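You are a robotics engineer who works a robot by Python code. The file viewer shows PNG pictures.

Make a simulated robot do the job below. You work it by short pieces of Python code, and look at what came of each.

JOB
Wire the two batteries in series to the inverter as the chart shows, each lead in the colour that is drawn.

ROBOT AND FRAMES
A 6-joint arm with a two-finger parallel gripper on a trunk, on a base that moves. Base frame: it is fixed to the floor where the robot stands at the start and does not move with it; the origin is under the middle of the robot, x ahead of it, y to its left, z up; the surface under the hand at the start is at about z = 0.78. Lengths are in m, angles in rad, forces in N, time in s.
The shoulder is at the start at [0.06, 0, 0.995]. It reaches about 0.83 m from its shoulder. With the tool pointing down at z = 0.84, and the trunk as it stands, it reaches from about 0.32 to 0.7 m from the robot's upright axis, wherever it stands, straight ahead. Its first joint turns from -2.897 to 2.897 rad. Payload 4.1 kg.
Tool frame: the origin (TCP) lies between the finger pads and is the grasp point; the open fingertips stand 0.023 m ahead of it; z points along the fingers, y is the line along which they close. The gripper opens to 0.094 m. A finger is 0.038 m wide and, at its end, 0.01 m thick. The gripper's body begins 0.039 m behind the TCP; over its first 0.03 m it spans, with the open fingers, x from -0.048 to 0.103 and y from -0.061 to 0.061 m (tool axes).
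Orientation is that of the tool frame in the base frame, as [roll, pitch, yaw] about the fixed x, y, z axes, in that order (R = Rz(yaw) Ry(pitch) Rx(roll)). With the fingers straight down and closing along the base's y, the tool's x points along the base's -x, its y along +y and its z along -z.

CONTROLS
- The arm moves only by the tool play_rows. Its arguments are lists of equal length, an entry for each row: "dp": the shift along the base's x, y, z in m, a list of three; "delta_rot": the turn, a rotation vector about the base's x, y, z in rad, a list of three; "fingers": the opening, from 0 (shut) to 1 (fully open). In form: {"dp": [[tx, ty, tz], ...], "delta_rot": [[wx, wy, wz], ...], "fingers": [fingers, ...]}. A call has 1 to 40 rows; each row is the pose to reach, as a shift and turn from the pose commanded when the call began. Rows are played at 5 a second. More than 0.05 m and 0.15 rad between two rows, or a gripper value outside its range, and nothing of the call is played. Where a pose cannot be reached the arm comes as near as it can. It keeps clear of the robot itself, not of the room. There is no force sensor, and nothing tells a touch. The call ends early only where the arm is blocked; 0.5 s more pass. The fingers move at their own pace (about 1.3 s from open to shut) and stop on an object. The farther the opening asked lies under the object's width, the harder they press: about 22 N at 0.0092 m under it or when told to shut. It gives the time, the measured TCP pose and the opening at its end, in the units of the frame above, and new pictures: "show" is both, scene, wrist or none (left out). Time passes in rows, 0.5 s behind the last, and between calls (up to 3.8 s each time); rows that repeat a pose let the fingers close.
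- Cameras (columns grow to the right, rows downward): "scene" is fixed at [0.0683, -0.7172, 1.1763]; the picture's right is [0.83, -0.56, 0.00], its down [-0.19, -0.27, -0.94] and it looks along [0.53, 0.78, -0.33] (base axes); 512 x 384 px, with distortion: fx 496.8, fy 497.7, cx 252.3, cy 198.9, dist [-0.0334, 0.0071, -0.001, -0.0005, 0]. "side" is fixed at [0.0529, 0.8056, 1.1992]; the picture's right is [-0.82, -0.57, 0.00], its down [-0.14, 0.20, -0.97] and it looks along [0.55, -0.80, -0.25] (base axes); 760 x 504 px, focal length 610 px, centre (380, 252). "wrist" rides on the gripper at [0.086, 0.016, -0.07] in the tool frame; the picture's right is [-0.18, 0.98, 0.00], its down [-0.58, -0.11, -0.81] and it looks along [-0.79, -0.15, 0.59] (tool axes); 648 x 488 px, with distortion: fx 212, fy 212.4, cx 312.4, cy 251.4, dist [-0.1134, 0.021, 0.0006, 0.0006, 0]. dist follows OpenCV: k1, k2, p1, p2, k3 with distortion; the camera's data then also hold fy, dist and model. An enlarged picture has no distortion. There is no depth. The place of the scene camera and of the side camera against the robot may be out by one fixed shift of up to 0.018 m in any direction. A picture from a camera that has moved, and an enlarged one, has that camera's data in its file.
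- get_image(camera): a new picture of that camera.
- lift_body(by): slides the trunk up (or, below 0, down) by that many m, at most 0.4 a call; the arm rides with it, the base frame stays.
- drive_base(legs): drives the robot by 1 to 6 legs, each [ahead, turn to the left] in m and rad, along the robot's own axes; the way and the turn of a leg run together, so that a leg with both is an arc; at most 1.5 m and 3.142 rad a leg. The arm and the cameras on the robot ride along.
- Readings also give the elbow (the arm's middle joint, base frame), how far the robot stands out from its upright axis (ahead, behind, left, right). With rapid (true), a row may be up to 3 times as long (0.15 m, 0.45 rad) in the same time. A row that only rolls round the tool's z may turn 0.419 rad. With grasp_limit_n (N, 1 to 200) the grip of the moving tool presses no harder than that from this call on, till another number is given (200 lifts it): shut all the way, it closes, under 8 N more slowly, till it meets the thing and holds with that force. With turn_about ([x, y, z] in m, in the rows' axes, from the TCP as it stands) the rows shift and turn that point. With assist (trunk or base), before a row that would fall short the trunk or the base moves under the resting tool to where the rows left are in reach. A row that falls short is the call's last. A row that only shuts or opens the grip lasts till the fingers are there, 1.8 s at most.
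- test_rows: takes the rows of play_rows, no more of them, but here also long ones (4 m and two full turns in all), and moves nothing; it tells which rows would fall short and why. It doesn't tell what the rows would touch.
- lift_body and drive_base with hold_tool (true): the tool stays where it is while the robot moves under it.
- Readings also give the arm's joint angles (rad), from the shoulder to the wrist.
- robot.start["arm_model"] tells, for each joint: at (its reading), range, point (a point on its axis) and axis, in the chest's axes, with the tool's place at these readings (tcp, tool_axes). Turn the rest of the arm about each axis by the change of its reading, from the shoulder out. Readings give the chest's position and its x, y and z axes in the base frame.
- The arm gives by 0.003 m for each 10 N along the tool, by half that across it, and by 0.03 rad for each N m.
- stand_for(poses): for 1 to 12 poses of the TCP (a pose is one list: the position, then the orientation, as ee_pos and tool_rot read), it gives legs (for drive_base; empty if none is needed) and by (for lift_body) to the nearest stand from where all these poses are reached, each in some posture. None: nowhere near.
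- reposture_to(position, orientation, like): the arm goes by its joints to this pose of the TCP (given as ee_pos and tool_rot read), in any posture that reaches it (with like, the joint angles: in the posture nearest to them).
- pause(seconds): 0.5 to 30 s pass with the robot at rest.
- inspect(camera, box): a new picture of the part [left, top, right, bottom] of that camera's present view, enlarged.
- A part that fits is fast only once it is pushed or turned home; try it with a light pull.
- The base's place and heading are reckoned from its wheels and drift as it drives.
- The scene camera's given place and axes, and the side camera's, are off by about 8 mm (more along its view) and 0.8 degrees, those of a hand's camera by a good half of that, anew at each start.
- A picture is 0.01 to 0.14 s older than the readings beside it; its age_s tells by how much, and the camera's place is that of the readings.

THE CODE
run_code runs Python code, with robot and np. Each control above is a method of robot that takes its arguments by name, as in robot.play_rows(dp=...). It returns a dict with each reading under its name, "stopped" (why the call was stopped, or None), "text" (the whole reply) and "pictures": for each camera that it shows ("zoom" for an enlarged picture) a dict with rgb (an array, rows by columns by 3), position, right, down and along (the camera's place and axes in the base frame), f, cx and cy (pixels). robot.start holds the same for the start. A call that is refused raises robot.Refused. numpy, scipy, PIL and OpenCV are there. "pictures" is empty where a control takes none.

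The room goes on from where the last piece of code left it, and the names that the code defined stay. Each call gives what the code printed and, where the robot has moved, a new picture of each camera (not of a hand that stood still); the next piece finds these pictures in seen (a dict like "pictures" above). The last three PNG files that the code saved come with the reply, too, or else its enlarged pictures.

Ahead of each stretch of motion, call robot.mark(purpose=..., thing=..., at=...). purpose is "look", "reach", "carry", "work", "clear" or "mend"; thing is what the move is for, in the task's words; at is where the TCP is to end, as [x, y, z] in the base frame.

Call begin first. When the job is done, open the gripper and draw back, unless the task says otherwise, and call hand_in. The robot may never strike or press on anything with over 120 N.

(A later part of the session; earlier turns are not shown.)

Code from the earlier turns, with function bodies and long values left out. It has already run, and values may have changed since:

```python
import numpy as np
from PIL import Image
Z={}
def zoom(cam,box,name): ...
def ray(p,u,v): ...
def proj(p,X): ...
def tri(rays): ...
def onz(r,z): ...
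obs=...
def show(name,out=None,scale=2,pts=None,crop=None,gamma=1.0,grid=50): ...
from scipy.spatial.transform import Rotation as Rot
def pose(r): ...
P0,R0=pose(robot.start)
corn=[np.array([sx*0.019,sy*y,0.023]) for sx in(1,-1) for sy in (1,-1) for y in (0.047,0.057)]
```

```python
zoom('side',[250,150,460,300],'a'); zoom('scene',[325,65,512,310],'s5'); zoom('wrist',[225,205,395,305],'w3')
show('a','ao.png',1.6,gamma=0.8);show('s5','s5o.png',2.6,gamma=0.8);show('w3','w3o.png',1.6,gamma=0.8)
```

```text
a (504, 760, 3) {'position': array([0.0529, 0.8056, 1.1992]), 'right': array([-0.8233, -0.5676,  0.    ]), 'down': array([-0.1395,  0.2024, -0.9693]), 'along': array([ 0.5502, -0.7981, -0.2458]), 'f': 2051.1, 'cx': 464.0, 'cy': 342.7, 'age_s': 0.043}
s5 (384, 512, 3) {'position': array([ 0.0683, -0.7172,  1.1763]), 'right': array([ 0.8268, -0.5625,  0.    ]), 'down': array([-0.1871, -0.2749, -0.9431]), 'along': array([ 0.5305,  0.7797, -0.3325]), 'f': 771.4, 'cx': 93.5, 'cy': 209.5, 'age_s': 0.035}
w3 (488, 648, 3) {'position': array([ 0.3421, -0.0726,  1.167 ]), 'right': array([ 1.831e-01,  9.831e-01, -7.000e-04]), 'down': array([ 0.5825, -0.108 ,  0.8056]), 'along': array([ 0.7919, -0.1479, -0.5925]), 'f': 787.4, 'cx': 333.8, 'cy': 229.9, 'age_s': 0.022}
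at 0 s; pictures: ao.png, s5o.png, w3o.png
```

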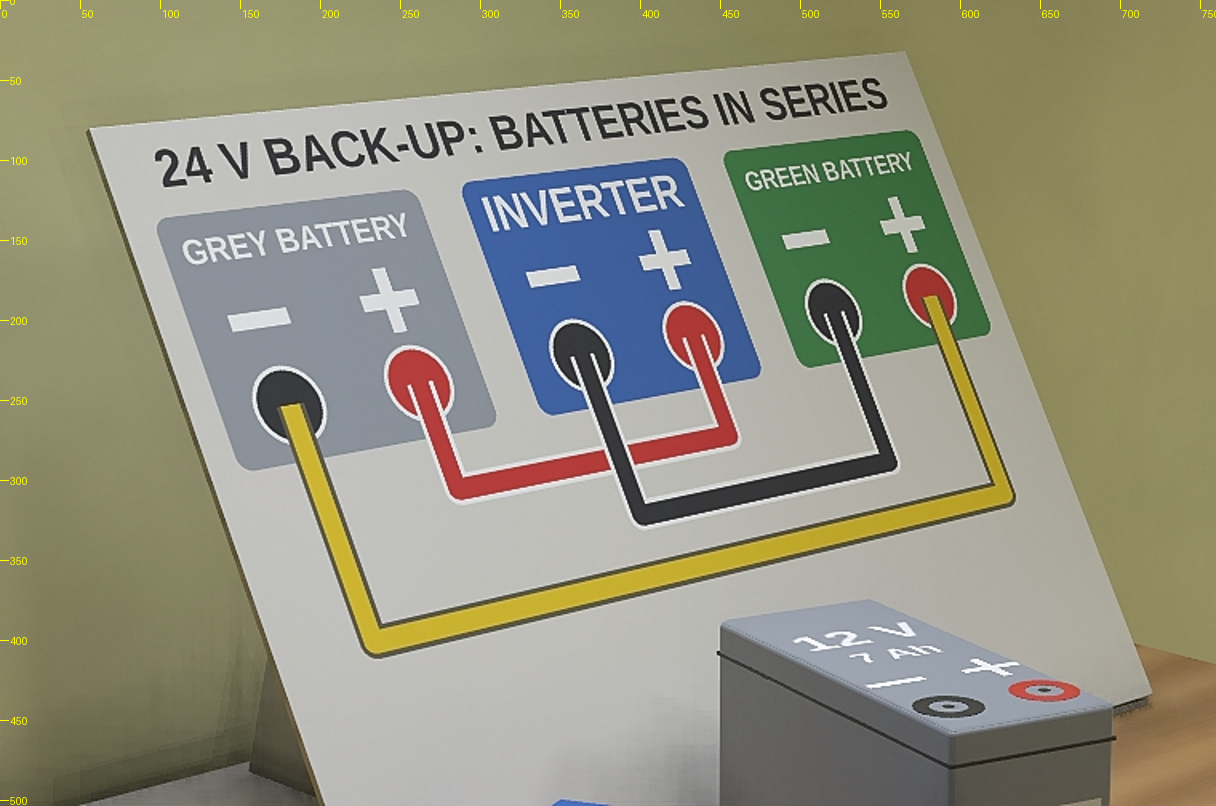

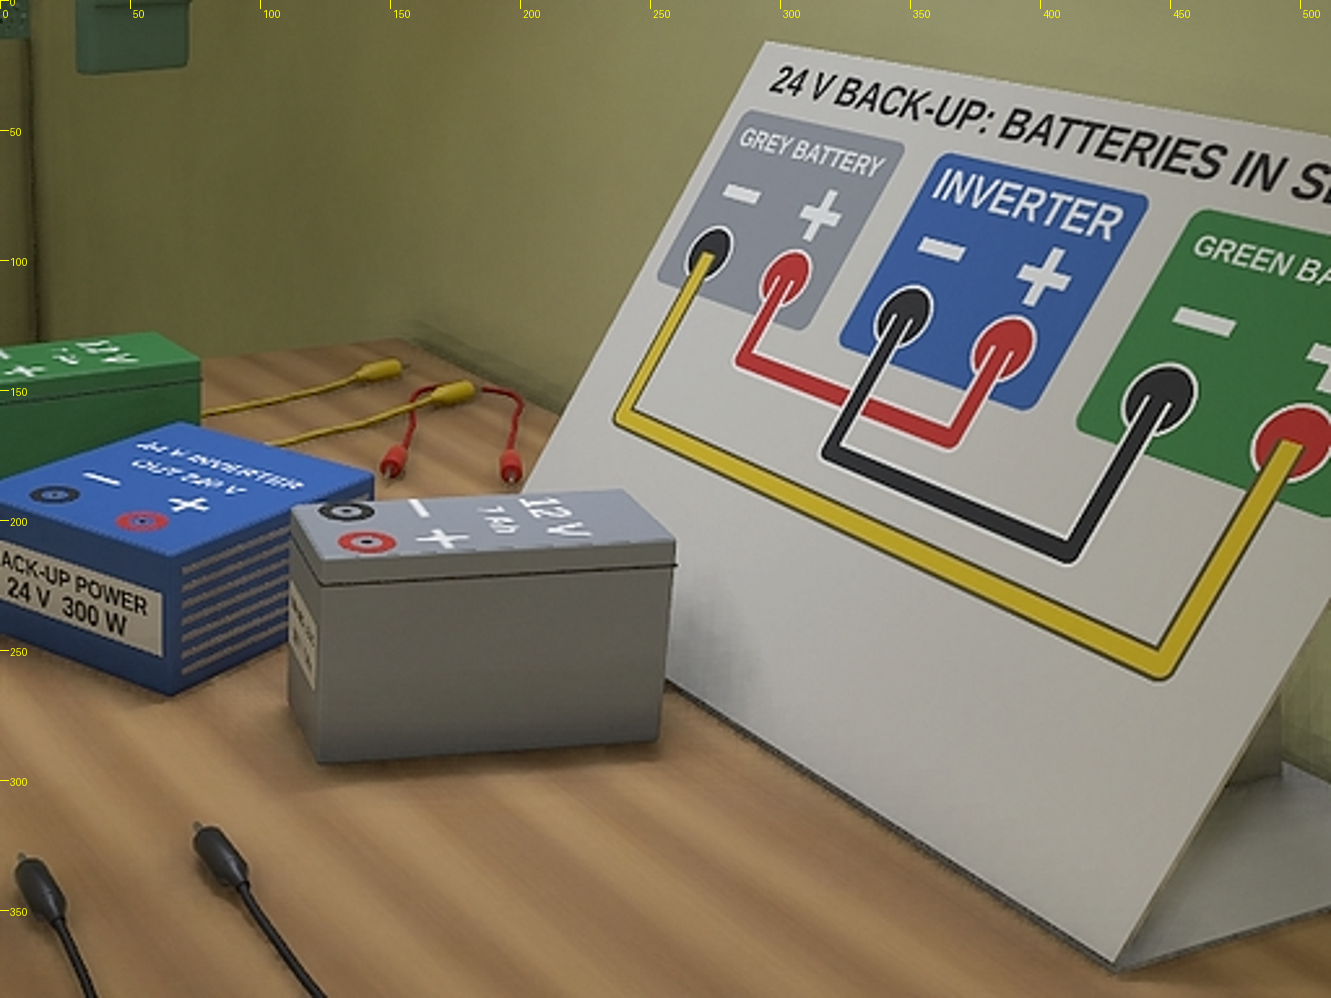

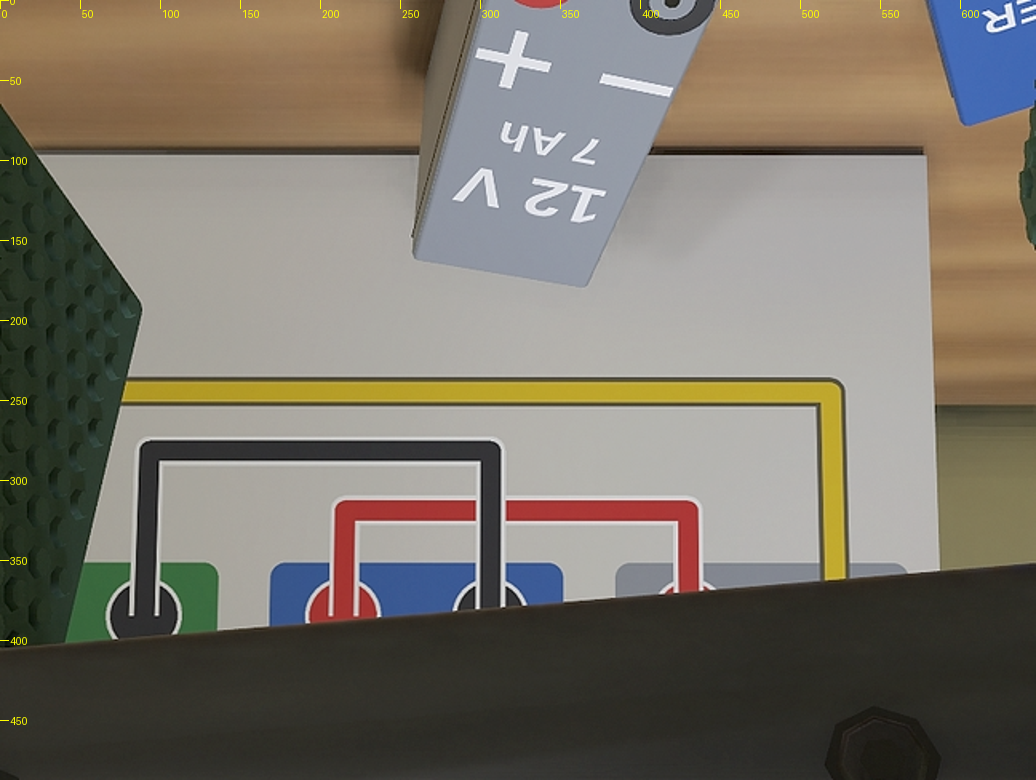

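```python
from scipy.optimize import least_squares
from scipy.sparse import lil_matrix
def camR(p):
    M=np.array([p['right'],p['down'],p['along']]).T
    u,s,vt=np.linalg.svd(M); return u@vt
W0=robot.start['pictures']['wrist']
HE_R=R0.T@camR(W0); HE_t=R0.T@(W0['position']-P0)
print(HE_t,HE_R.round(4))
STATE={'0':dict(P=P0,R=R0,station=0)}
PIC={}
def reg(name,cam,state): PIC[name]=dict(cam=cam,state=state)
for n in ['a','b','c','d3','t1','t2','g_side']: reg(n,'side','0')
for n in ['s1','s2','s3','s4','s5','t3','g_scene']: reg(n,'scene','0')
for n in ['w1','w2','w3','g_wrist']: reg(n,'wrist','0')
OBS=[]
def add(name,scale,d,sig=0.7,crop=(0,0)):
    for k,(X,Y) in d.items():
        OBS.append((name,k,(X+0.5)/scale-0.5+crop[0],(Y+0.5)/scale-0.5+crop[1],sig))
add('b',1.8,{'gr+':(580,448),'gr-':(464,488.5),'in+':(981,343.5),'in-':(922.5,407),'gy+':(1116.5,152),'gy-':(1022,168)},0.5)
add('b',1.8,{'iTL':(961,526),'iBL':(960,626),'iTR':(1079,382),'iBR':(1077,476),'gTL':(498,647),'gBL':(501,760),'gTR':(664,582),'gBR':(664,690),'yTL':(1035,284),'yTR':(1173,259),'yBR':(1171,345),'gsFL':(482,577),'gsFR':(677,502),'gsBL':(122,413),'ysFL':(1024,228),'ysFR':(1187,199),'ysBL':(793,115)},0.9)
add('b',1.8,{'gbFL':(487,878),'gbFR':(674,795),'gbBL':(141,689),'ibFL':(950,695),'ybFR':(1175,428)},2)
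add('s4',2.6,{'gr+':(154.5,238.5),'gr-':(118.5,210),'in+':(437,470),'in-':(296.5,427),'gy+':(797.5,503),'gy-':(764.5,454)},0.4)
add('s4',2.6,{'iTL':(169,487),'iBL':(172,581),'iTR':(467,585),'iBR':(468,686),'gTL':(52,305),'gBL':(57,391),'gTR':(101,349),'gBR':(105,436),'yTL':(676,563),'yBL':(673,668),'yTR':(715,631),'yBR':(713,742),'gsFL':(45,242),'gsFR':(105,294),'gsBR':(534,242),'ysFL':(672,486),'ysFR':(723,573),'ysBR':(1295,540)},0.8)
add('s4',2.6,{'gbFL':(60,478),'gbFR':(116,527),'ibFL':(168,635),'ibFR':(483,751),'ybFL':(671,762),'ybFR':(719,859),'ybBR':(1265,821)},1.6)
add('w1',2,{'gr+':(1043,412),'gr-':(1158.5,410),'in+':(465,453.5),'in-':(629,386.5),'gy+':(144.5,605.5),'gy-':(232,625)},0.5)
add('w1',2,{'iTL':(713,251),'iBL':(680,222),'iTR':(359,410),'iBR':(348,374),'gTL':(1178,296),'gBL':(1127,263),'gTR':(1010,299),'gBR':(963,264),'yTL':(261,537),'yBL':(255,494),'yTR':(137,510),'yBR':(138,470),'gsFL':(1239,322),'gsFR':(1034,325),'gsBR':(762,683),'ysFL':(279,570),'ysFR':(127,534)},0.8)
add('w1',2,{'gbFR':(904,237),'gbFL':(1075,234),'ibFL':(672,201),'ibFR':(333,362),'ybFR':(130,434),'ybFL':(260,467)},1.6)
add('a',1.6,{'c1':(381,624),'c2':(992,484),'c3':(648,502),'c4':(877,452),'c5':(465,477),'c6':(717,424),'cTL':(92,128),'cBR':(1153,693),'cp1':(389,300),'cp2':(665,259),'cm1':(259,320),'cm2':(553,276),'cm3':(806,239)},1.0)
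add('s5',2.6,{'c1':(636,408),'c2':(1158,646),'c3':(843,444),'c4':(1065,537),'c5':(756,350),'c6':(948,424),'cTL':(765,41),'cBR':(1113,961),'cp1':(821,215),'cp2':(1044,277),'cm1':(742,194),'cm2':(942,249),'cm3':(1204,321)},0.6)
add('w3',1.6,{'c1':(817,405),'c3':(477,464),'c4':(162,464),'c5':(675,524),'c6':(358,524)},1.0)
for k in ['k1tip','k2tip','k1end','k2end','y1end','y2end','y1tip','y2tip','r1tip','r2tip','r1end','r2end']:
    for n,u,v in obs[k]: OBS.append((n,k,u,v,2.5))
add('g_side',1.5,{'T:s+a':(532,336),'T:s+b':(566,333),'T:s-b':(643,326),'T:s-a':(673,324)},0.7)
add('g_scene',1.5,{'T:s+a':(148,148),'T:s+b':(186,150),'T:s-b':(285,154),'T:s-a':(329,156)},0.7)
add('g_wrist',1.5,{'T:s+a':(738,451),'T:s+b':(579,461),'T:s-b':(250,481),'T:s-a':(134,488)},1.5)
add('g_side',1.5,{'T:f-+o':(277,676),'T:f++o':(450,690),'T:f--i':(477,633),'T:f+-i':(636,645)},2.5)
add('g_scene',1.5,{'T:f++i':(177,478),'T:f-+i':(318,469),'T:f+-o':(409,527),'T:f--o':(568,516)},2.5)
add('g_wrist',1.5,{'T:f++i':(648,137),'T:f+-i':(245,204),'T:f--i':(310,296),'T:f-+i':(631,250)},3)
SAMEZ={'zt':['gbFL','gbFR','gbBL','ibFL','ibFR','ybFL','ybFR','ybBR'],'zb':['gr+','gr-','gy+','gy-'],'zi':['in+','in-'],
 'zs':['gsFL','gsFR','gsBL','gsBR','ysFL','ysFR','ysBL','ysBR'],'zl1':['gTL','gTR','yTL','yTR'],'zl2':['gBL','gBR','yBL','yBR'],'zl3':['iTL','iTR'],'zl4':['iBL','iBR'],
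 'zc1':['c1','c2'],'zc2':['c3','c4'],'zc3':['c5','c6'],'zc4':['cp1','cp2'],'zc5':['cm1','cm2','cm3']}
VERT=[('iTL','iBL'),('iTR','iBR'),('gTL','gBL'),('gTR','gBR'),('yTL','yBL'),('yTR','yBR')]
PAR={}
def toolpt(k,g):
    # g: screw x,z,a,b ; finger halfw, yin, yout, ztip
    if k[2]=='s': return np.array([g[0],(1 if k[3]=='+' else -1)*(g[2] if k[4]=='a' else g[3]),g[1]])
    return np.array([(1 if k[3]=='+' else -1)*g[4],(1 if k[4]=='+' else -1)*(g[5] if k[5]=='i' else g[6]),g[7]])
G0=np.array([0.026,-0.047,0.04,0.025,0.0185,0.0475,0.057,0.023]);GS=np.array([.005,.005,.005,.005,.0007,.001,.001,.0004])
rv=lambda w: Rot.from_rotvec(w).as_matrix()
def true_tool(sk,par):
    s=STATE[sk]; d=par.get('st:'+sk,np.zeros(6)); P=s['P']+d[:3]; R=rv(d[3:])@s['R']
    if s['station']:
        e=par.get('base:%d'%s['station'],np.zeros(3)); c=np.array([*STATION[s['station']],0]); Rz=rv([0,0,e[2]])
        P=c+Rz@(P-c)+np.array([e[0],e[1],0]); R=Rz@R
    return P,R
STATION={}
def campose(name,par):
    m=PIC[name]; p=Z[name]; d=par.get(m['cam'],np.zeros(6))
    if m['cam']=='wrist':
        P,R=true_tool(m['state'],par); return P+R@(HE_t+d[:3]),R@rv(d[3:])@HE_R
    return p['position']+d[:3]+par.get('shift',np.zeros(3)),rv(d[3:])@camR(p)
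def cal(name,par=None):
    t,R=campose(name,PAR if par is None else par); p=dict(Z[name]); p.update(position=t,right=R[:,0],down=R[:,1],along=R[:,2]); return p
def solve(verbose=True):
    global PAR
    par={k:np.array(v) for k,v in PAR.items()}; pri={}
    def need(k,x0,s=None):
        if k not in par: par[k]=np.array(x0,float)
        pri[k]=None if s is None else (np.array(x0,float),np.array(s,float))
    need('shift',[0]*3,[.008]*3)
    for c in('scene','side'): need(c,[0]*6,[.007]*3+[.012]*3)
    need('wrist',[0]*6,[.0035]*3+[.007]*3); need('g',G0,GS)
    used=set(o[0] for o in OBS)
    for sk in set(PIC[n]['state'] for n in used):
        need('st:'+sk,[0]*6,[.0004]*3+[.0015]*3)
        if STATE[sk]['station']: need('base:%d'%STATE[sk]['station'],[0]*3,[.01,.01,.02])
    names=sorted(set(o[1] for o in OBS if not o[1].startswith('T:')))
    for k in names:
        if 'pt:'+k not in par:
            rs=[ray(cal(o[0],par),o[2],o[3]) for o in OBS if o[1]==k]
            if k.startswith('H:'): par['pt:'+k]=np.array([0.,0,0.02])
            else: par['pt:'+k]=tri(rs)[0] if len(rs)>1 else onz(rs[0],0.82)
        pri['pt:'+k]=None
    for k,l in SAMEZ.items(): need(k,[par['pt:'+l[0]][2]])
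    keys=list(pri); idx={};n=0
    for k in keys: idx[k]=slice(n,n+len(par[k]));n+=len(par[k])
    x0=np.concatenate([par[k] for k in keys])
    und=[]
    for (nm,k,u,v,s) in OBS:
        p=Z[nm]; o,d=ray(p,u,v); c=np.linalg.solve(np.array([p['right'],p['down'],p['along']]).T,d); und.append(c[:2]/c[2])
    def res(x,detail=False):
        q={k:x[idx[k]] for k in keys}; out=[]
        cp={nm:campose(nm,q) for nm in used}; tp={sk:true_tool(sk,q) for sk in set(PIC[nm]['state'] for nm in used)}
        for (nm,k,u,v,s),xy in zip(OBS,und):
            if k.startswith('T:'): P,R=tp[PIC[nm]['state']]; X=P+R@toolpt(k,q['g'])
            elif k.startswith('H:'): P,R=tp[PIC[nm]['state']]; X=P+R@q['pt:'+k]
            else: X=q['pt:'+k]
            t,R=cp[nm]; c=R.T@(X-t); out.append((c[:2]/c[2]-xy)*Z[nm]['f']/s)
        if detail: return out
        for k in keys:
            if pri[k] is not None: out.append((q[k]-pri[k][0])/pri[k][1])
        for k,l in SAMEZ.items(): out.append(np.array([(q['pt:'+a][2]-q[k][0])/(0.0006 if k=='zt' else 0.0002) for a in l if 'pt:'+a in q]))
        for a,b in VERT: out.append((q['pt:'+a][:2]-q['pt:'+b][:2])/0.0002)
        return np.concatenate(out)
    x=x0
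    for it in range(7):
        r0=res(x); J=np.array([(res(x+1e-6*e)-r0)/1e-6 for e in np.eye(n)]).T
        w=1/np.sqrt(1+(r0/3)**2) if it>1 else np.ones(len(r0))
        H=(J*w[:,None]).T@J+1e-3*np.eye(n); dx=-np.linalg.solve(H,(J*w[:,None]).T@r0); x=x+dx
        if np.abs(dx).max()<2e-5: break
    C=np.linalg.inv(H); sd=np.sqrt(np.diag(C))
    PAR={k:x[idx[k]] for k in keys}; SD={k:sd[idx[k]] for k in keys}
    r=res(x,True); print('rms',np.sqrt(np.mean(np.square(r))).round(2),'its',it)
    for o,e in zip(OBS,r):
        if np.linalg.norm(e)>3: print('  out',o[0],o[1],(e*o[4]).round(1))
    if verbose:
        for k in keys:
            if not k.startswith('pt:') or k[3:5] in('gr','in','gy','k1','k2','y1','y2','r1','r2','H:'): print(k,PAR[k].round(4),'sd',(SD[k]*1000).round(1))
    return SD
import time;t=time.time();SD=solve();print(time.time()-t)
```

```text
[ 0.08736081  0.01491048 -0.06962152] [[-1.837e-01 -5.817e-01 -7.924e-01]
 [ 9.830e-01 -1.088e-01 -1.480e-01]
 [-1.000e-04 -8.061e-01  5.918e-01]]
rms 0.56 its 4
  out w1 gBL [-3.8 -1.2]
shift [-0.0009  0.0054 -0.0123] sd [4.6 4.3 4.4]
scene [ 0.003   0.0019 -0.0065 -0.0195  0.     -0.0181] sd [4.6 5.9 4.4 0.8 3.  2.7]
side [-0.0037  0.0021 -0.0022 -0.0052  0.0026  0.0005] sd [4.7 6.2 4.4 0.8 3.  2.5]
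wrist [-0.004   0.0022  0.0028  0.0014 -0.0103  0.0052] sd [0.7 0.3 0.8 1.5 3.2 2.2]
g [ 0.0264 -0.0486  0.0397  0.0218  0.019   0.048   0.0568  0.0229] sd [0.5 0.6 0.3 0.2 0.3 0.6 0.8 0.4]
st:0 [ 0.     -0.      0.      0.0002 -0.0004  0.0001] sd [0.4 0.4 0.4 1.2 1.5 1.4]
pt:gr+ [0.5414 0.2029 0.873 ] sd [1.3 1.8 1.4]
pt:gr- [0.5479 0.2407 0.873 ] sd [1.4 2.  1.4]
pt:gy+ [ 0.5609 -0.1095  0.873 ] sd [1.2 0.7 1.4]
pt:gy- [ 0.5772 -0.075   0.873 ] sd [1.2 0.7 1.4]
pt:in+ [0.5338 0.0197 0.8488] sd [1.1 0.9 1.5]
pt:in- [0.5195 0.0744 0.8488] sd [1.1 1.1 1.5]
pt:k1end [ 0.3781 -0.1685  0.7841] sd [1.2 1.1 1.9]
pt:k1tip [ 0.3911 -0.1169  0.784 ] sd [1.2 1.  1.9]
pt:k2end [ 0.446  -0.1854  0.7844] sd [1.2 1.2 1.9]
pt:k2tip [ 0.4597 -0.1342  0.7843] sd [1.2 1.1 2. ]
pt:r1end [0.8329 0.1903 0.7859] sd [3.  2.2 2.4]
pt:r1tip [0.7923 0.1569 0.7849] sd [2.7 2.1 2.3]
pt:r2end [0.8812 0.148  0.7867] sd [3.2 2.1 2.5]
pt:r2tip [0.847  0.1086 0.7856] sd [3.  2.  2.4]
pt:y1end [0.9108 0.3366 0.7854] sd [3.5 2.9 2.5]
pt:y1tip [0.9618 0.3396 0.7854] sd [3.8 3.  2.6]
pt:y2end [0.9164 0.2627 0.787 ] sd [3.5 2.6 2.5]
pt:y2tip [0.9676 0.2698 0.7849] sd [3.8 2.7 2.6]
zt [0.7791] sd [1.9]
zb [0.873] sd [1.4]
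zi [0.8488] sd [1.5]
zs [0.8606] sd [1.5]
zl1 [0.8405] sd [1.5]
zl2 [0.8103] sd [1.7]
zl3 [0.8283] sd [1.6]
zl4 [0.798] sd [1.8]
zc1 [0.8754] sd [1.7]
zc2 [0.896] sd [1.6]
zc3 [0.9171] sd [1.6]
zc4 [0.9782] sd [1.5]
zc5 [0.978] sd [1.5]
4.527734756469727
at 0 s; pictures: none, as the robot has not moved
```

```python
def R_(n,X,Y,s=1): return ray(cal(n),(X+.5)/s-.5,(Y+.5)/s-.5)
zt=0.779
print('table far-left',onz(R_('t1',10,340,1.5),zt).round(3),onz(R_('t3',897,30,2),zt).round(3))
print('table near-right',onz(R_('t2',768,237,1.5),zt).round(3),'near-left',onz(R_('t3',324,94,2),zt).round(3), 'edge',onz(R_('t3',700,767,2),zt).round(3))
print('chart TL',PAR['pt:cTL'].round(3),'BR',PAR['pt:cBR'].round(3),'BL',onz(R_('w3',926,155,1.6),0.783).round(3),'foot',onz(R_('t1',758,150,1.5),0.781).round(3))
for k in ['gbFL','gbFR','gbBL','gsBR','ibFL','ibFR','ybFL','ybFR','ybBR','ysBL']: print(k,PAR['pt:'+k].round(3))
print('inv BR',onz(R_('b',637,260,1.8),0.849).round(3),onz(R_('s4',497,311,2.6),0.849).round(3))
# base deck
print('deck FL',tri([R_('t2',722,601,1.5),R_('t3',8,238,2)]),'deck FR',tri([R_('t2',870,346,1.5),R_('t3',146,459,2)]))
print('deck low FR ray on x',[onz(R_('t3',170,617,2),z).round(3) for z in (0.6,0.63,0.66,0.7)])
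def path(n,pts,z=0.782,s=1):
    A=np.array([onz(R_(n,x,y,s),z) for x,y in pts]); print(A[:,:2].round(3).tolist(),'len',np.linalg.norm(np.diff(A,axis=0),axis=1).sum().round(3)); return A
Yc=path('c',[(141,277),(200,309),(260,328),(330,361),(400,383),(480,396),(550,388),(595,363),(608,338),(580,319),(530,303),(500,288),(450,273),(400,252),(340,231),(292,213)])
Rc=path('c',[(552,208),(480,217),(380,226),(300,234),(230,241),(185,238),(169,222),(190,200),(230,185),(290,176),(380,173),(470,167),(555,154)])
Kc=path('w2',[(437,167),(350,156),(280,141),(220,135),(160,146),(90,147),(67,170),(70,220),(100,280),(140,327),(180,348),(280,360),(380,363),(468,371)])
for k in('k1','k2','y1','y2','r1','r2'):
    d=PAR['pt:'+k+'tip']-PAR['pt:'+k+'end']; print(k,np.linalg.norm(d).round(4),np.degrees(np.arctan2(d[1],d[0])).round(1))
zoom('side',[470,310,550,362],'kz');show('kz','kzo.png',1.5,gamma=0.7)
zoom('side',[190,315,250,355],'rz');show('rz','rzo.png',1.5,gamma=0.7)
zoom('wrist',[240,35,300,65],'kw');show('kw','kwo.png',1.5,gamma=0.7)
```

```text
table far-left [1.03  0.421 0.779] [1.017 0.427 0.779]
table near-right [ 0.291 -0.379  0.779] near-left [0.47  0.523 0.779] edge [ 0.3   -0.342  0.779]
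chart TL [ 0.893 -0.009  1.046] BR [ 0.667 -0.395  0.785] BL [0.747 0.02  0.783] foot [ 0.935 -0.016  0.781]
gbFL [0.529 0.257 0.779]
gbFR [0.519 0.195 0.779]
gbBL [0.677 0.231 0.779]
gsBR [0.668 0.168 0.861]
ibFL [0.49  0.104 0.779]
ibFR [ 0.523 -0.02   0.779]
ybFL [ 0.563 -0.055  0.779]
ybFR [ 0.537 -0.112  0.779]
ybBR [ 0.673 -0.176  0.779]
ysBL [ 0.701 -0.119  0.861]
inv BR [0.667 0.017 0.849] [0.634 0.14  0.849]
deck FL (array([0.17624927, 0.19577067, 0.8253274 ]), [0.0001, 0.0001]) deck FR (array([ 0.17794113, -0.09992639,  0.8252785 ]), [0.0004, 0.0004])
deck low FR ray on x [array([0.217, 0.117, 0.6  ]), array([0.209, 0.073, 0.63 ]), array([0.201, 0.028, 0.66 ]), array([ 0.19 , -0.031,  0.7  ])]
[[0.918, 0.333], [0.87, 0.336], [0.835, 0.333], [0.787, 0.335], [0.75, 0.331], [0.717, 0.32], [0.701, 0.301], [0.704, 0.278], [0.716, 0.26], [0.738, 0.255], [0.767, 0.257], [0.788, 0.254], [0.817, 0.257], [0.852, 0.255], [0.892, 0.256], [0.927, 0.256]] len 0.485
[[0.838, 0.186], [0.856, 0.211], [0.883, 0.243], [0.904, 0.268], [0.921, 0.29], [0.94, 0.299], [0.962, 0.293], [0.977, 0.273], [0.979, 0.253], [0.966, 0.23], [0.936, 0.204], [0.908, 0.175], [0.889, 0.142]] len 0.367
[[0.379, -0.168], [0.369, -0.202], [0.36, -0.227], [0.354, -0.249], [0.352, -0.275], [0.347, -0.303], [0.351, -0.319], [0.364, -0.331], [0.383, -0.336], [0.401, -0.332], [0.412, -0.32], [0.426, -0.275], [0.436, -0.227], [0.447, -0.185]] len 0.367
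k1 0.0532 75.8
k2 0.053 75.0
y1 0.0511 3.4
y2 0.0518 7.8
r1 0.0527 -140.6
r2 0.0523 -131.0
kz (504, 760, 3) {'position': array([0.0529, 0.8056, 1.1992]), 'right': array([-0.8233, -0.5676,  0.    ]), 'down': array([-0.1395,  0.2024, -0.9693]), 'along': array([ 0.5502, -0.7981, -0.2458]), 'f': 5799.3, 'cx': -855.0, 'cy': -546.0, 'age_s': 0.043}
rz (504, 760, 3) {'position': array([0.0529, 0.8056, 1.1992]), 'right': array([-0.8233, -0.5676,  0.    ]), 'down': array([-0.1395,  0.2024, -0.9693]), 'along': array([ 0.5502, -0.7981, -0.2458]), 'f': 7691.7, 'cx': 2396.0, 'cy': -793.8, 'age_s': 0.043}
kw (488, 648, 3) {'position': array([ 0.3421, -0.0726,  1.167 ]), 'right': array([ 1.831e-01,  9.831e-01, -7.000e-04]), 'down': array([ 0.5825, -0.108 ,  0.8056]), 'along': array([ 0.7919, -0.1479, -0.5925]), 'f': 1982.3, 'cx': 776.2, 'cy': 2354.5, 'age_s': 0.022}
at 0 s; pictures: rzo.png, kw.png, kwo.png
```

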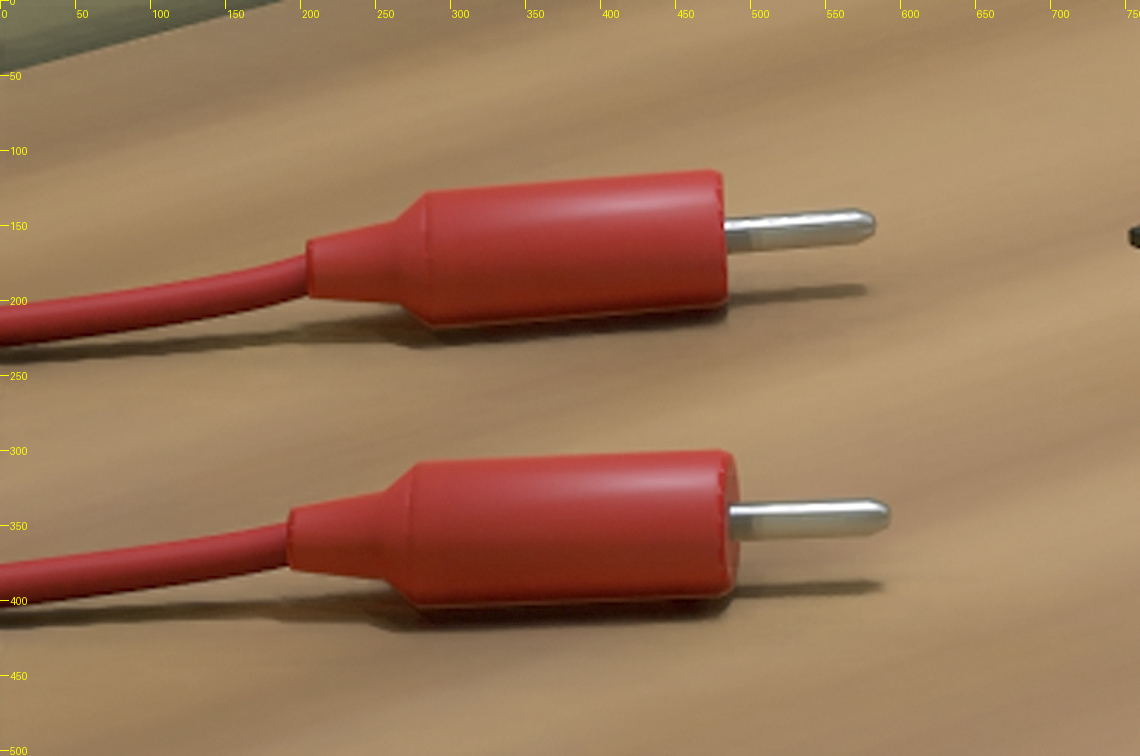

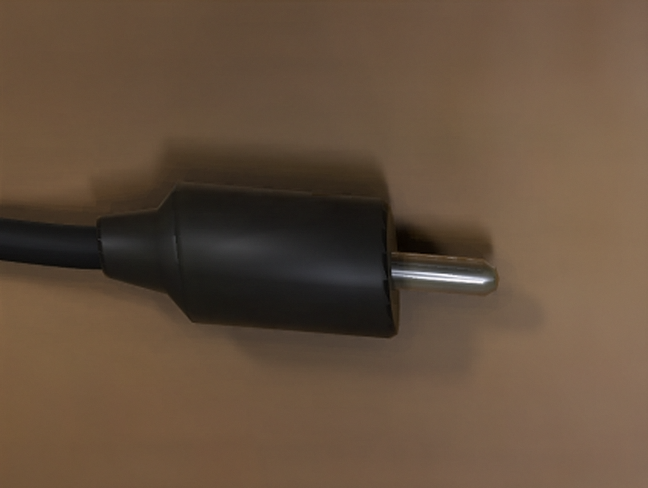

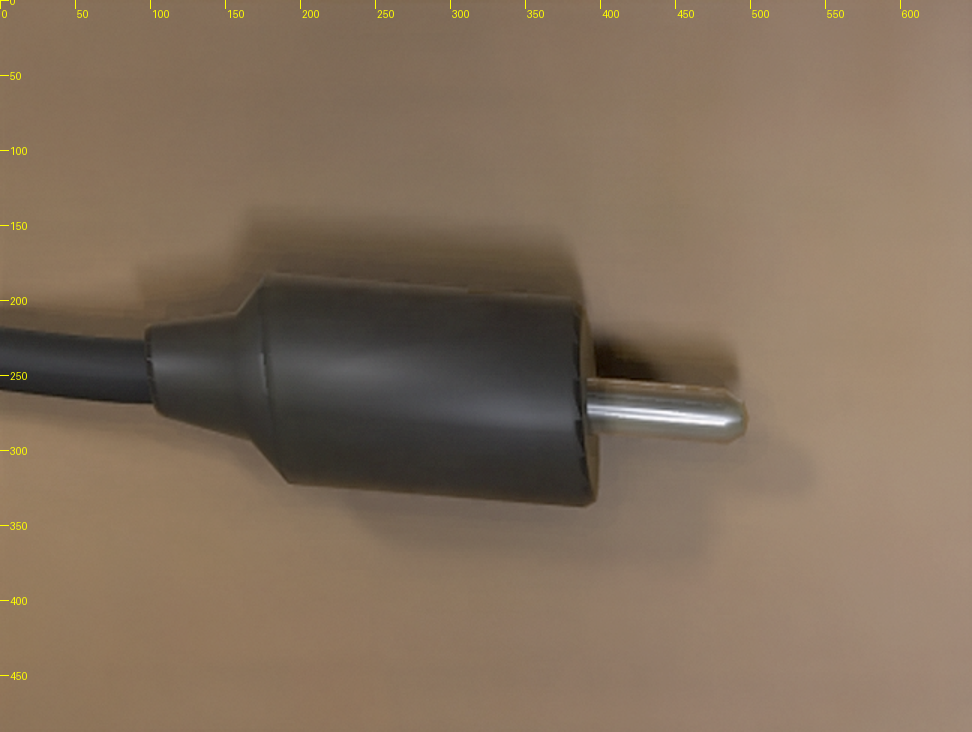

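```python
AM=robot.start['arm_model']
q0=np.array(AM['at']);PT=np.array(AM['point']);AX=np.array(AM['axis']);RNG=np.array(AM['range'])
JI=[0,1,3,4,5,6]
def fk(q):
    R=np.eye(3);t=np.zeros(3);pts={};axs={}
    for i in JI:
        a=AX[i]/np.linalg.norm(AX[i]); pts[i]=R@PT[i]+t; axs[i]=R@a
        Ri=rv(a*(q[i]-q0[i])); t=R@(PT[i]-Ri@PT[i])+t; R=R@Ri
    return R@np.array(AM['tcp'])+t,R@np.array(AM['tool_axes']).T,pts,axs
def ik(P,R,qs,iters=60):
    q=np.array(qs,float)
    for it in range(iters):
        p,r,pts,axs=fk(q)
        e=np.r_[P-p,0.2*Rot.from_matrix(R@r.T).as_rotvec()]
        if np.linalg.norm(e)<2e-5: break
        J=np.array([np.r_[np.cross(axs[i],p-pts[i]),0.2*axs[i]] for i in JI]).T
        dq=J.T@np.linalg.solve(J@J.T+1e-4*np.eye(6),e); m=np.abs(dq).max()
        if m>0.3:dq*=0.3/m
        q[JI]+=dq; q=np.clip(q,RNG[:,0],RNG[:,1])
    return q,np.linalg.norm(e)
for nm,(X,Y) in dict(chairA=(150,630),chairB=(160,767),chairC=(480,525),chairD=(560,690),handle=(80,700),towel=(235,575),bagk=(160,505),bagb=(400,555)).items():
    print(nm,onz(R_('t3',X,Y,2),0.03).round(2))
print('legL',[onz(R_('t3',X,Y,2),z).round(3) for X,Y,z in[(352,175,0.745),(404,767,0.1),(444,767,0.1)]])
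print('legR',[onz(R_('t2',X,Y,1.5),0.747).round(3) for X,Y in[(663,328),(715,298),(733,291)]])
# gripper outline in tool frame from side view (plane y=0 or +-)
def intool(n,X,Y,s,y):
    o,d=R_(n,X,Y,s); P,R=true_tool('0',PAR); o=R.T@(o-P); d=R.T@d; return (o+d*(y-o[1])/d[1]).round(4)
for nm,X,Y,y in[('box low',260,331,0.02),('box low',260,331,0.035),('box hi',264,165,0.035),('body lo',282,375,0.05),('body lo+',513,384,0.05),('body top',292,115,0.05),('step',275,574,0.06),('fing top',272,385,0.062),('cam lo',932,254,0.016),('cam out',1018,186,0.0),('cam top',915,83,0.02)]:
    print(nm,intool('g_side',X,Y,1.5,y))
zoom('side',[440,0,760,260],'arm');show('arm','armo.png',1.5,gamma=0.6)
```

```text
chairA [0.34 0.95 0.03]
chairB [0.29 0.71 0.03]
chairC [0.76 0.94 0.03]
chairD [0.69 0.58 0.03]
handle [0.24 0.86 0.03]
towel [0.46 1.01 0.03]
bagk [0.42 1.23 0.03]
bagb [0.64 0.93 0.03]
legL [array([0.449, 0.408, 0.745]), array([0.471, 0.483, 0.1  ]), array([0.504, 0.461, 0.1  ])]
legR [array([ 0.323, -0.251,  0.747]), array([ 0.31 , -0.324,  0.747]), array([ 0.303, -0.345,  0.747])]
box low [-0.0444  0.02   -0.047 ]
box low [-0.0372  0.035  -0.0477]
box hi [-0.0378  0.035  -0.0822]
body lo [-0.0244  0.05   -0.0394]
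body lo+ [ 0.0271  0.05   -0.0394]
body top [-0.0247  0.05   -0.0924]
step [-0.0193  0.06    0.001 ]
fing top [-0.0209  0.062  -0.038 ]
cam lo [ 0.0999  0.016  -0.0659]
cam out [ 0.111   0.     -0.0791]
cam top [ 0.0951  0.02   -0.0988]
arm (504, 760, 3) {'position': array([0.0529, 0.8056, 1.1992]), 'right': array([-0.8233, -0.5676,  0.    ]), 'down': array([-0.1395,  0.2024, -0.9693]), 'along': array([ 0.5502, -0.7981, -0.2458]), 'f': 1183.3, 'cx': 23.4, 'cy': 488.5, 'age_s': 0.043}
at 0 s; pictures: arm.png, armo.png
```

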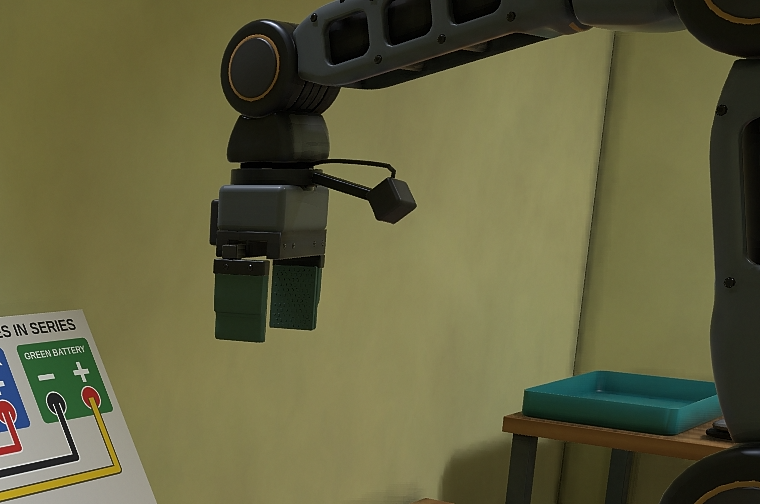

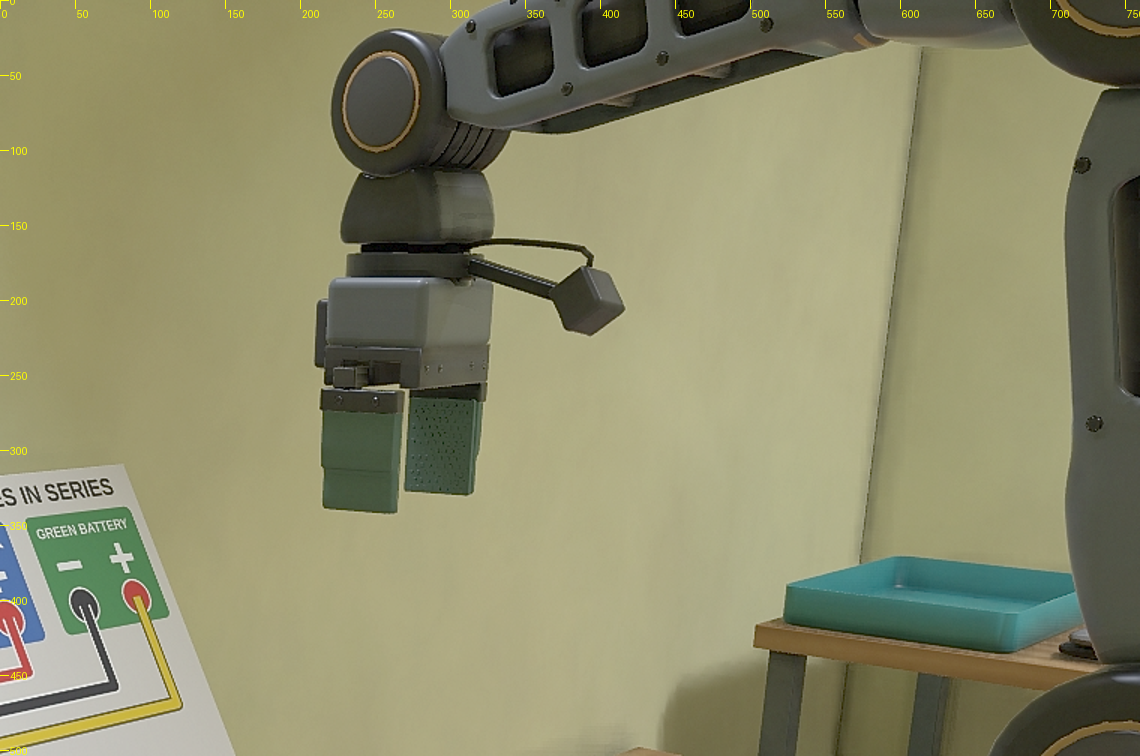

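```python
ZT=0.779; RB=0.0065
up=np.array([0,0,1.])
def hv(deg): return np.array([np.cos(np.radians(deg)),np.sin(np.radians(deg)),0])
def inhand(a,s,e=0.006,m=0.0015):
    a=np.radians(a); p=np.array([s*np.sin(a),0,np.cos(a)]); u=np.array([s*np.cos(a),0,-np.sin(a)])
    return np.array([-s*0.019,0,0.023])+(0.038*np.sin(a)+m)*p+e*u,p
def grasp_pose(F,hd,a,s,**k):
    d=hv(hd); ar=np.radians(a); z=d*np.cos(ar)-up*np.sin(ar); x=s*(d*np.sin(ar)+up*np.cos(ar)); R=np.array([x,np.cross(z,x),z]).T
    Ft,p=inhand(a,s,**k); return np.array(F)-R@Ft,R
def ins_pose(S,hd,Ft,p):
    # hd: heading of tool z ; p -> down
    zt_=np.array([0,0,1.]); h=zt_-p*(zt_@p); h/=np.linalg.norm(h)
    A=np.array([p,h,np.cross(p,h)]).T; B=np.array([-up,hv(hd),np.cross(-up,hv(hd))]).T; R=B@A.T
    return np.array(S)-R@Ft,R
def box2(FL,FR,L,ztop):
    FL=np.array(FL);FR=np.array(FR);ey=(FL-FR);w=np.linalg.norm(ey);ey/=w;ex=np.array([ey[1],-ey[0]]);c=(FL+FR)/2+ex*L/2
    return (np.r_[c,(ZT+ztop)/2],np.array([[ex[0],ey[0],0],[ex[1],ey[1],0],[0,0,1]]),np.array([L/2,w/2+0.001,(ztop-ZT)/2]))
BOX={'green':box2((0.528,0.257),(0.518,0.195),0.152,0.873),'inv':box2((0.489,0.104),(0.522,-0.02),0.151,0.849),'grey':box2((0.562,-0.055),(0.536,-0.112),0.152,0.873)}
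cBL=np.array([0.747,0.02,0.783]);cBR=np.array([0.667,-0.395,0.783]);ey=(cBL-cBR)/np.linalg.norm(cBL-cBR);eu=np.array([0.893,-0.009,1.046])-cBL;eu-=ey*(eu@ey);H=np.linalg.norm(eu);eu/=H
BOX['chart']=((cBL+cBR)/2+eu*H/2,np.array([np.cross(ey,eu),ey,eu]).T,np.array([0.004,np.linalg.norm(cBL-cBR)/2,H/2]))
eU=np.array([0.981,-0.1947,0]);eV=np.array([0.1947,0.981,0])
BOX['table']=(eU*(0.359+0.285)+eV*0.145+up*(ZT-0.016),np.array([eU,eV,up]).T,np.array([0.285,0.46,0.016]))
BOX['wall']=(eU*(0.359+0.575+0.1)+up,np.array([eU,eV,up]).T,np.array([0.1,2,1]))
def sdbox(b,X):
    q=np.abs((X-b[0])@b[1])-b[2]; return np.linalg.norm(np.maximum(q,0),axis=-1)+np.minimum(q.max(-1),0)
def gridpts(x,y,z,n=(3,3,3)): return np.array(np.meshgrid(np.linspace(*x,n[0]),np.linspace(*y,n[1]),np.linspace(*z,n[2]))).reshape(3,-1).T
def handpts(op):
    h=op/2; o={}
    o['fing']=np.vstack([gridpts((-.019,.019),(s*h,s*(h+.01)),(0.001,.023),(5,2,4)) for s in(1,-1)]+[gridpts((-.02,.02),(s*h,s*(h+.015)),(-.038,0.001),(5,2,5)) for s in(1,-1)])
    o['body']=np.vstack([gridpts((-.027,.027),(-.051,.051),(-.093,-.039),(5,9,5)),gridpts((-.046,-.027),(-.035,.035),(-.083,-.047),(2,7,4))])
    o['cam']=gridpts((.075,.112),(-.003,.035),(-.1,-.062))
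    return o
def clear(q,st,op=0.013):
    x,y,h,cz=st; Rb=rv([0,0,h]); tb=np.array([x,y,cz]); p,r,pts,axs=fk(q); W=lambda X: X@Rb.T+tb
    parts={k:(W(v@r.T+p),0) for k,v in handpts(op).items()}
    parts['wrist']=(W(np.linspace(p-r[:,2]*0.11,pts[5],4)),0.043)
    parts['fore']=(W(np.linspace(pts[5],pts[4]-axs[4]*0.1,10)),0.04)
    B=dict(BOX); B['deck']=(W(np.array([0,0.048,-0.21])),Rb,np.array([0.178,0.149,0.04])); B['sh']=(W(np.array([0.06,0,-0.06])),Rb,np.array([0.06,0.06,0.12]))
    out=[]
    for k,(X,rad) in parts.items():
        for n,b in B.items(): out.append((round(float(sdbox(b,X).min()-rad),4),k,n))
    return sorted(out)
def toC(P,R,st):
    x,y,h,cz=st; Rb=rv([0,0,h]); return Rb.T@(P-np.array([x,y,cz])),Rb.T@R
def iks(P,R,st):
    Pc,Rc=toC(P,R,st); w=Pc-Rc[:,2]*0.177; q1=-np.arctan2(w[1],w[0]-0.06); sols=[]
    for q5,q6 in[(0,0.8),(0,-0.8),(1.6,0.8),(-1.6,0.8),(1.6,-0.8),(-1.6,-0.8),(2.7,1),(-2.7,1)]:
        for q7 in(-2.2,0,2.2):
            q,e=ik(Pc,Rc,[q1,0.7,0,1.4,q5,q6,q7],40)
            if e<1e-4 and q[3]>0.22 and not any(np.abs(q-s).max()<0.05 for s in sols): sols.append(q)
    return sols
def plugF(k):
    t=PAR['pt:'+k+'tip'];e=PAR['pt:'+k+'end'];d=(t-e)*[1,1,0];d/=np.linalg.norm(d);c=(t+e)/2+d*0.0125;c[2]=ZT+RB
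    return c,np.degrees(np.arctan2(d[1],d[0]))
def rep(name,P,R,st,op=0.013):
    s=iks(P,R,st)
    print(name,P.round(3),[q[JI].round(2).tolist() for q in s],[c for c in clear(s[0],st,op) if c[1]!='fing'][:2] if s else '')
def stn(u,v,h,cz=0.9956):
    S=eU*(u+0.359)+eV*v; b=S-0.06*hv(h); return (b[0],b[1],np.radians(h),cz)
SK={k:PAR['pt:'+k] for k in['gr+','gr-','in+','in-','gy+','gy-']}
st=stn(-0.147,0.20,-11.2);print(st)
for k in('y2','y1','k1','k2'):
    F,hd=plugF(k); rep(k+' tilt',*grasp_pose(F,hd,34,1),st)
for k in('r1','r2','k1','k2'):
    F,hd=plugF(k); rep(k+' vert',*grasp_pose(F,hd,90,-1),st)
for k,hds in[('gr+',(-60,-30,0,30)),('gy-',(-30,0,30)),('in-',(0,15)),('gr-',(-60,-10))]:
    for hd in hds: rep(k+' tilt %d'%hd,*ins_pose(SK[k],hd,*inhand(34,1)),st)
for k,hds in[('in+',(30,45,60,70)),('gy+',(0,20,40,60))]:
    for hd in hds: rep(k+' hor %d'%hd,*ins_pose(SK[k],hd,*inhand(90,-1)),st)
```

```text
(np.float64(0.1880546906790485), np.float64(0.16657766107319832), np.float64(-0.1954768762233649), 0.9956)
y2 tilt [0.923 0.264 0.808] [] 
y1 tilt [0.918 0.337 0.808] [[-0.52, 1.05, 1.31, -2.25, 0.28, -0.73], [-0.52, 1.05, 1.31, 0.89, -0.28, 2.42]] [(0.0173, 'body', 'table'), (0.0476, 'wrist', 'table')]
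k1 tilt [ 0.38  -0.161  0.808] [[1.17, 0.85, 1.73, 0.38, 1.49, 0.24], [1.17, 0.85, 1.73, -2.77, -1.49, -2.9]] [(0.0173, 'body', 'table'), (0.0476, 'wrist', 'table')]
k2 tilt [ 0.448 -0.178  0.808] [[1.04, 0.92, 1.57, 0.48, 1.54, 0.34], [1.04, 0.92, 1.57, -2.66, -1.54, -2.8]] [(0.0173, 'body', 'table'), (0.0476, 'wrist', 'table')]
r1 vert [0.819 0.179 0.802] [[-0.24, 0.96, 1.23, 0.0, 0.95, 2.5]] [(0.0625, 'body', 'table'), (0.0677, 'cam', 'wall')]
r2 vert [0.869 0.134 0.802] [[-0.16, 1.16, 0.83, 0.0, 1.14, 2.25]] [(0.0217, 'cam', 'wall'), (0.0499, 'body', 'wall')]
k1 vert [ 0.383 -0.15   0.802] [[0.96, 0.41, 2.29, 0.0, 0.44, -2.48]] [(0.0625, 'body', 'table'), (0.0855, 'cam', 'table')]
k2 vert [ 0.451 -0.168  0.802] [[0.81, 0.5, 2.12, 0.0, 0.53, -2.32]] [(0.0436, 'body', 'grey'), (0.0625, 'body', 'table')]
gr+ tilt -60 [0.53  0.223 0.904] [[-0.78, 0.06, 2.46, -0.84, 0.85, 2.27], [-0.78, 0.06, 2.46, 2.31, -0.85, -0.87]] [(0.0501, 'body', 'green'), (0.0768, 'cam', 'green')]
gr+ tilt -30 [0.522 0.214 0.904] [] 
gr+ tilt 0 [0.519 0.203 0.904] [] 
gr+ tilt 30 [0.522 0.192 0.904] [] 
gy- tilt -30 [ 0.558 -0.064  0.904] [[0.45, 0.07, 2.46, 1.19, 0.07, -1.29], [0.45, 0.07, 2.46, -1.95, -0.07, 1.85]] [(0.0611, 'cam', 'inv'), (0.0647, 'body', 'grey')]
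gy- tilt 0 [ 0.555 -0.075  0.904] [[0.64, 0.14, 2.36, 1.13, 0.47, -1.83], [0.64, 0.14, 2.36, -2.01, -0.47, 1.32]] [(0.0546, 'body', 'grey'), (0.0735, 'body', 'inv')]
gy- tilt 30 [ 0.558 -0.086  0.904] [[0.72, 0.29, 2.16, 0.86, 0.82, -2.08], [0.72, 0.29, 2.15, -2.28, -0.82, 1.06]] [(0.0499, 'body', 'grey'), (0.0768, 'cam', 'grey')]
in- tilt 0 [0.497 0.074 0.88 ] [] 
in- tilt 15 [0.498 0.069 0.88 ] [] 
gr- tilt -60 [0.537 0.26  0.904] [[-0.87, 0.13, 2.37, -0.78, 0.91, 2.3], [-0.87, 0.13, 2.37, 2.36, -0.91, -0.84]] [(0.064, 'body', 'green'), (0.0933, 'wrist', 'green')]
gr- tilt -10 [0.526 0.245 0.904] [] 
in+ hor 30 [0.519 0.011 0.869] [[0.9, 0.72, 2.45, 1.52, 1.57, -0.02]] [(0.0259, 'body', 'inv'), (0.0443, 'body', 'table')]
in+ hor 45 [0.522 0.008 0.869] [[0.87, 0.75, 2.29, 1.29, 1.6, 0.1]] [(0.0197, 'body', 'inv'), (0.0285, 'body', 'grey')]
in+ hor 60 [0.525 0.005 0.869] [[0.82, 0.79, 2.13, 1.09, 1.68, 0.2], [0.82, 0.79, 2.13, -2.05, -1.68, -2.94]] [(0.0112, 'body', 'grey'), (0.0152, 'body', 'inv')]
in+ hor 70 [0.528 0.004 0.869] [[0.77, 0.82, 2.02, 0.98, 1.74, 0.24], [0.77, 0.82, 2.02, -2.16, -1.74, -2.9]] [(-0.0029, 'body', 'grey'), (0.0041, 'wrist', 'grey')]
gy+ hor 0 [ 0.544 -0.11   0.894] [[0.95, 0.64, 2.39, 1.99, 1.52, 0.1]] [(0.0309, 'body', 'grey'), (0.0449, 'body', 'inv')]
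gy+ hor 20 [ 0.545 -0.115  0.894] [[1.0, 0.71, 2.16, 1.6, 1.56, 0.27], [1.0, 0.71, 2.16, -1.54, -1.56, -2.87]] [(0.0315, 'body', 'grey'), (0.0612, 'wrist', 'grey')]
gy+ hor 40 [ 0.548 -0.12   0.894] [[0.97, 0.81, 1.91, 1.3, 1.69, 0.41], [0.97, 0.81, 1.91, -1.84, -1.69, -2.73]] [(0.0344, 'body', 'grey'), (0.0653, 'wrist', 'grey')]
gy+ hor 60 [ 0.552 -0.124  0.894] [[0.91, 0.92, 1.65, 1.07, 1.87, 0.5], [0.91, 0.92, 1.65, -2.08, -1.87, -2.64]] [(0.0408, 'body', 'grey'), (0.0685, 'body', 'table')]
at 0 s; pictures: none, as the robot has not moved
```

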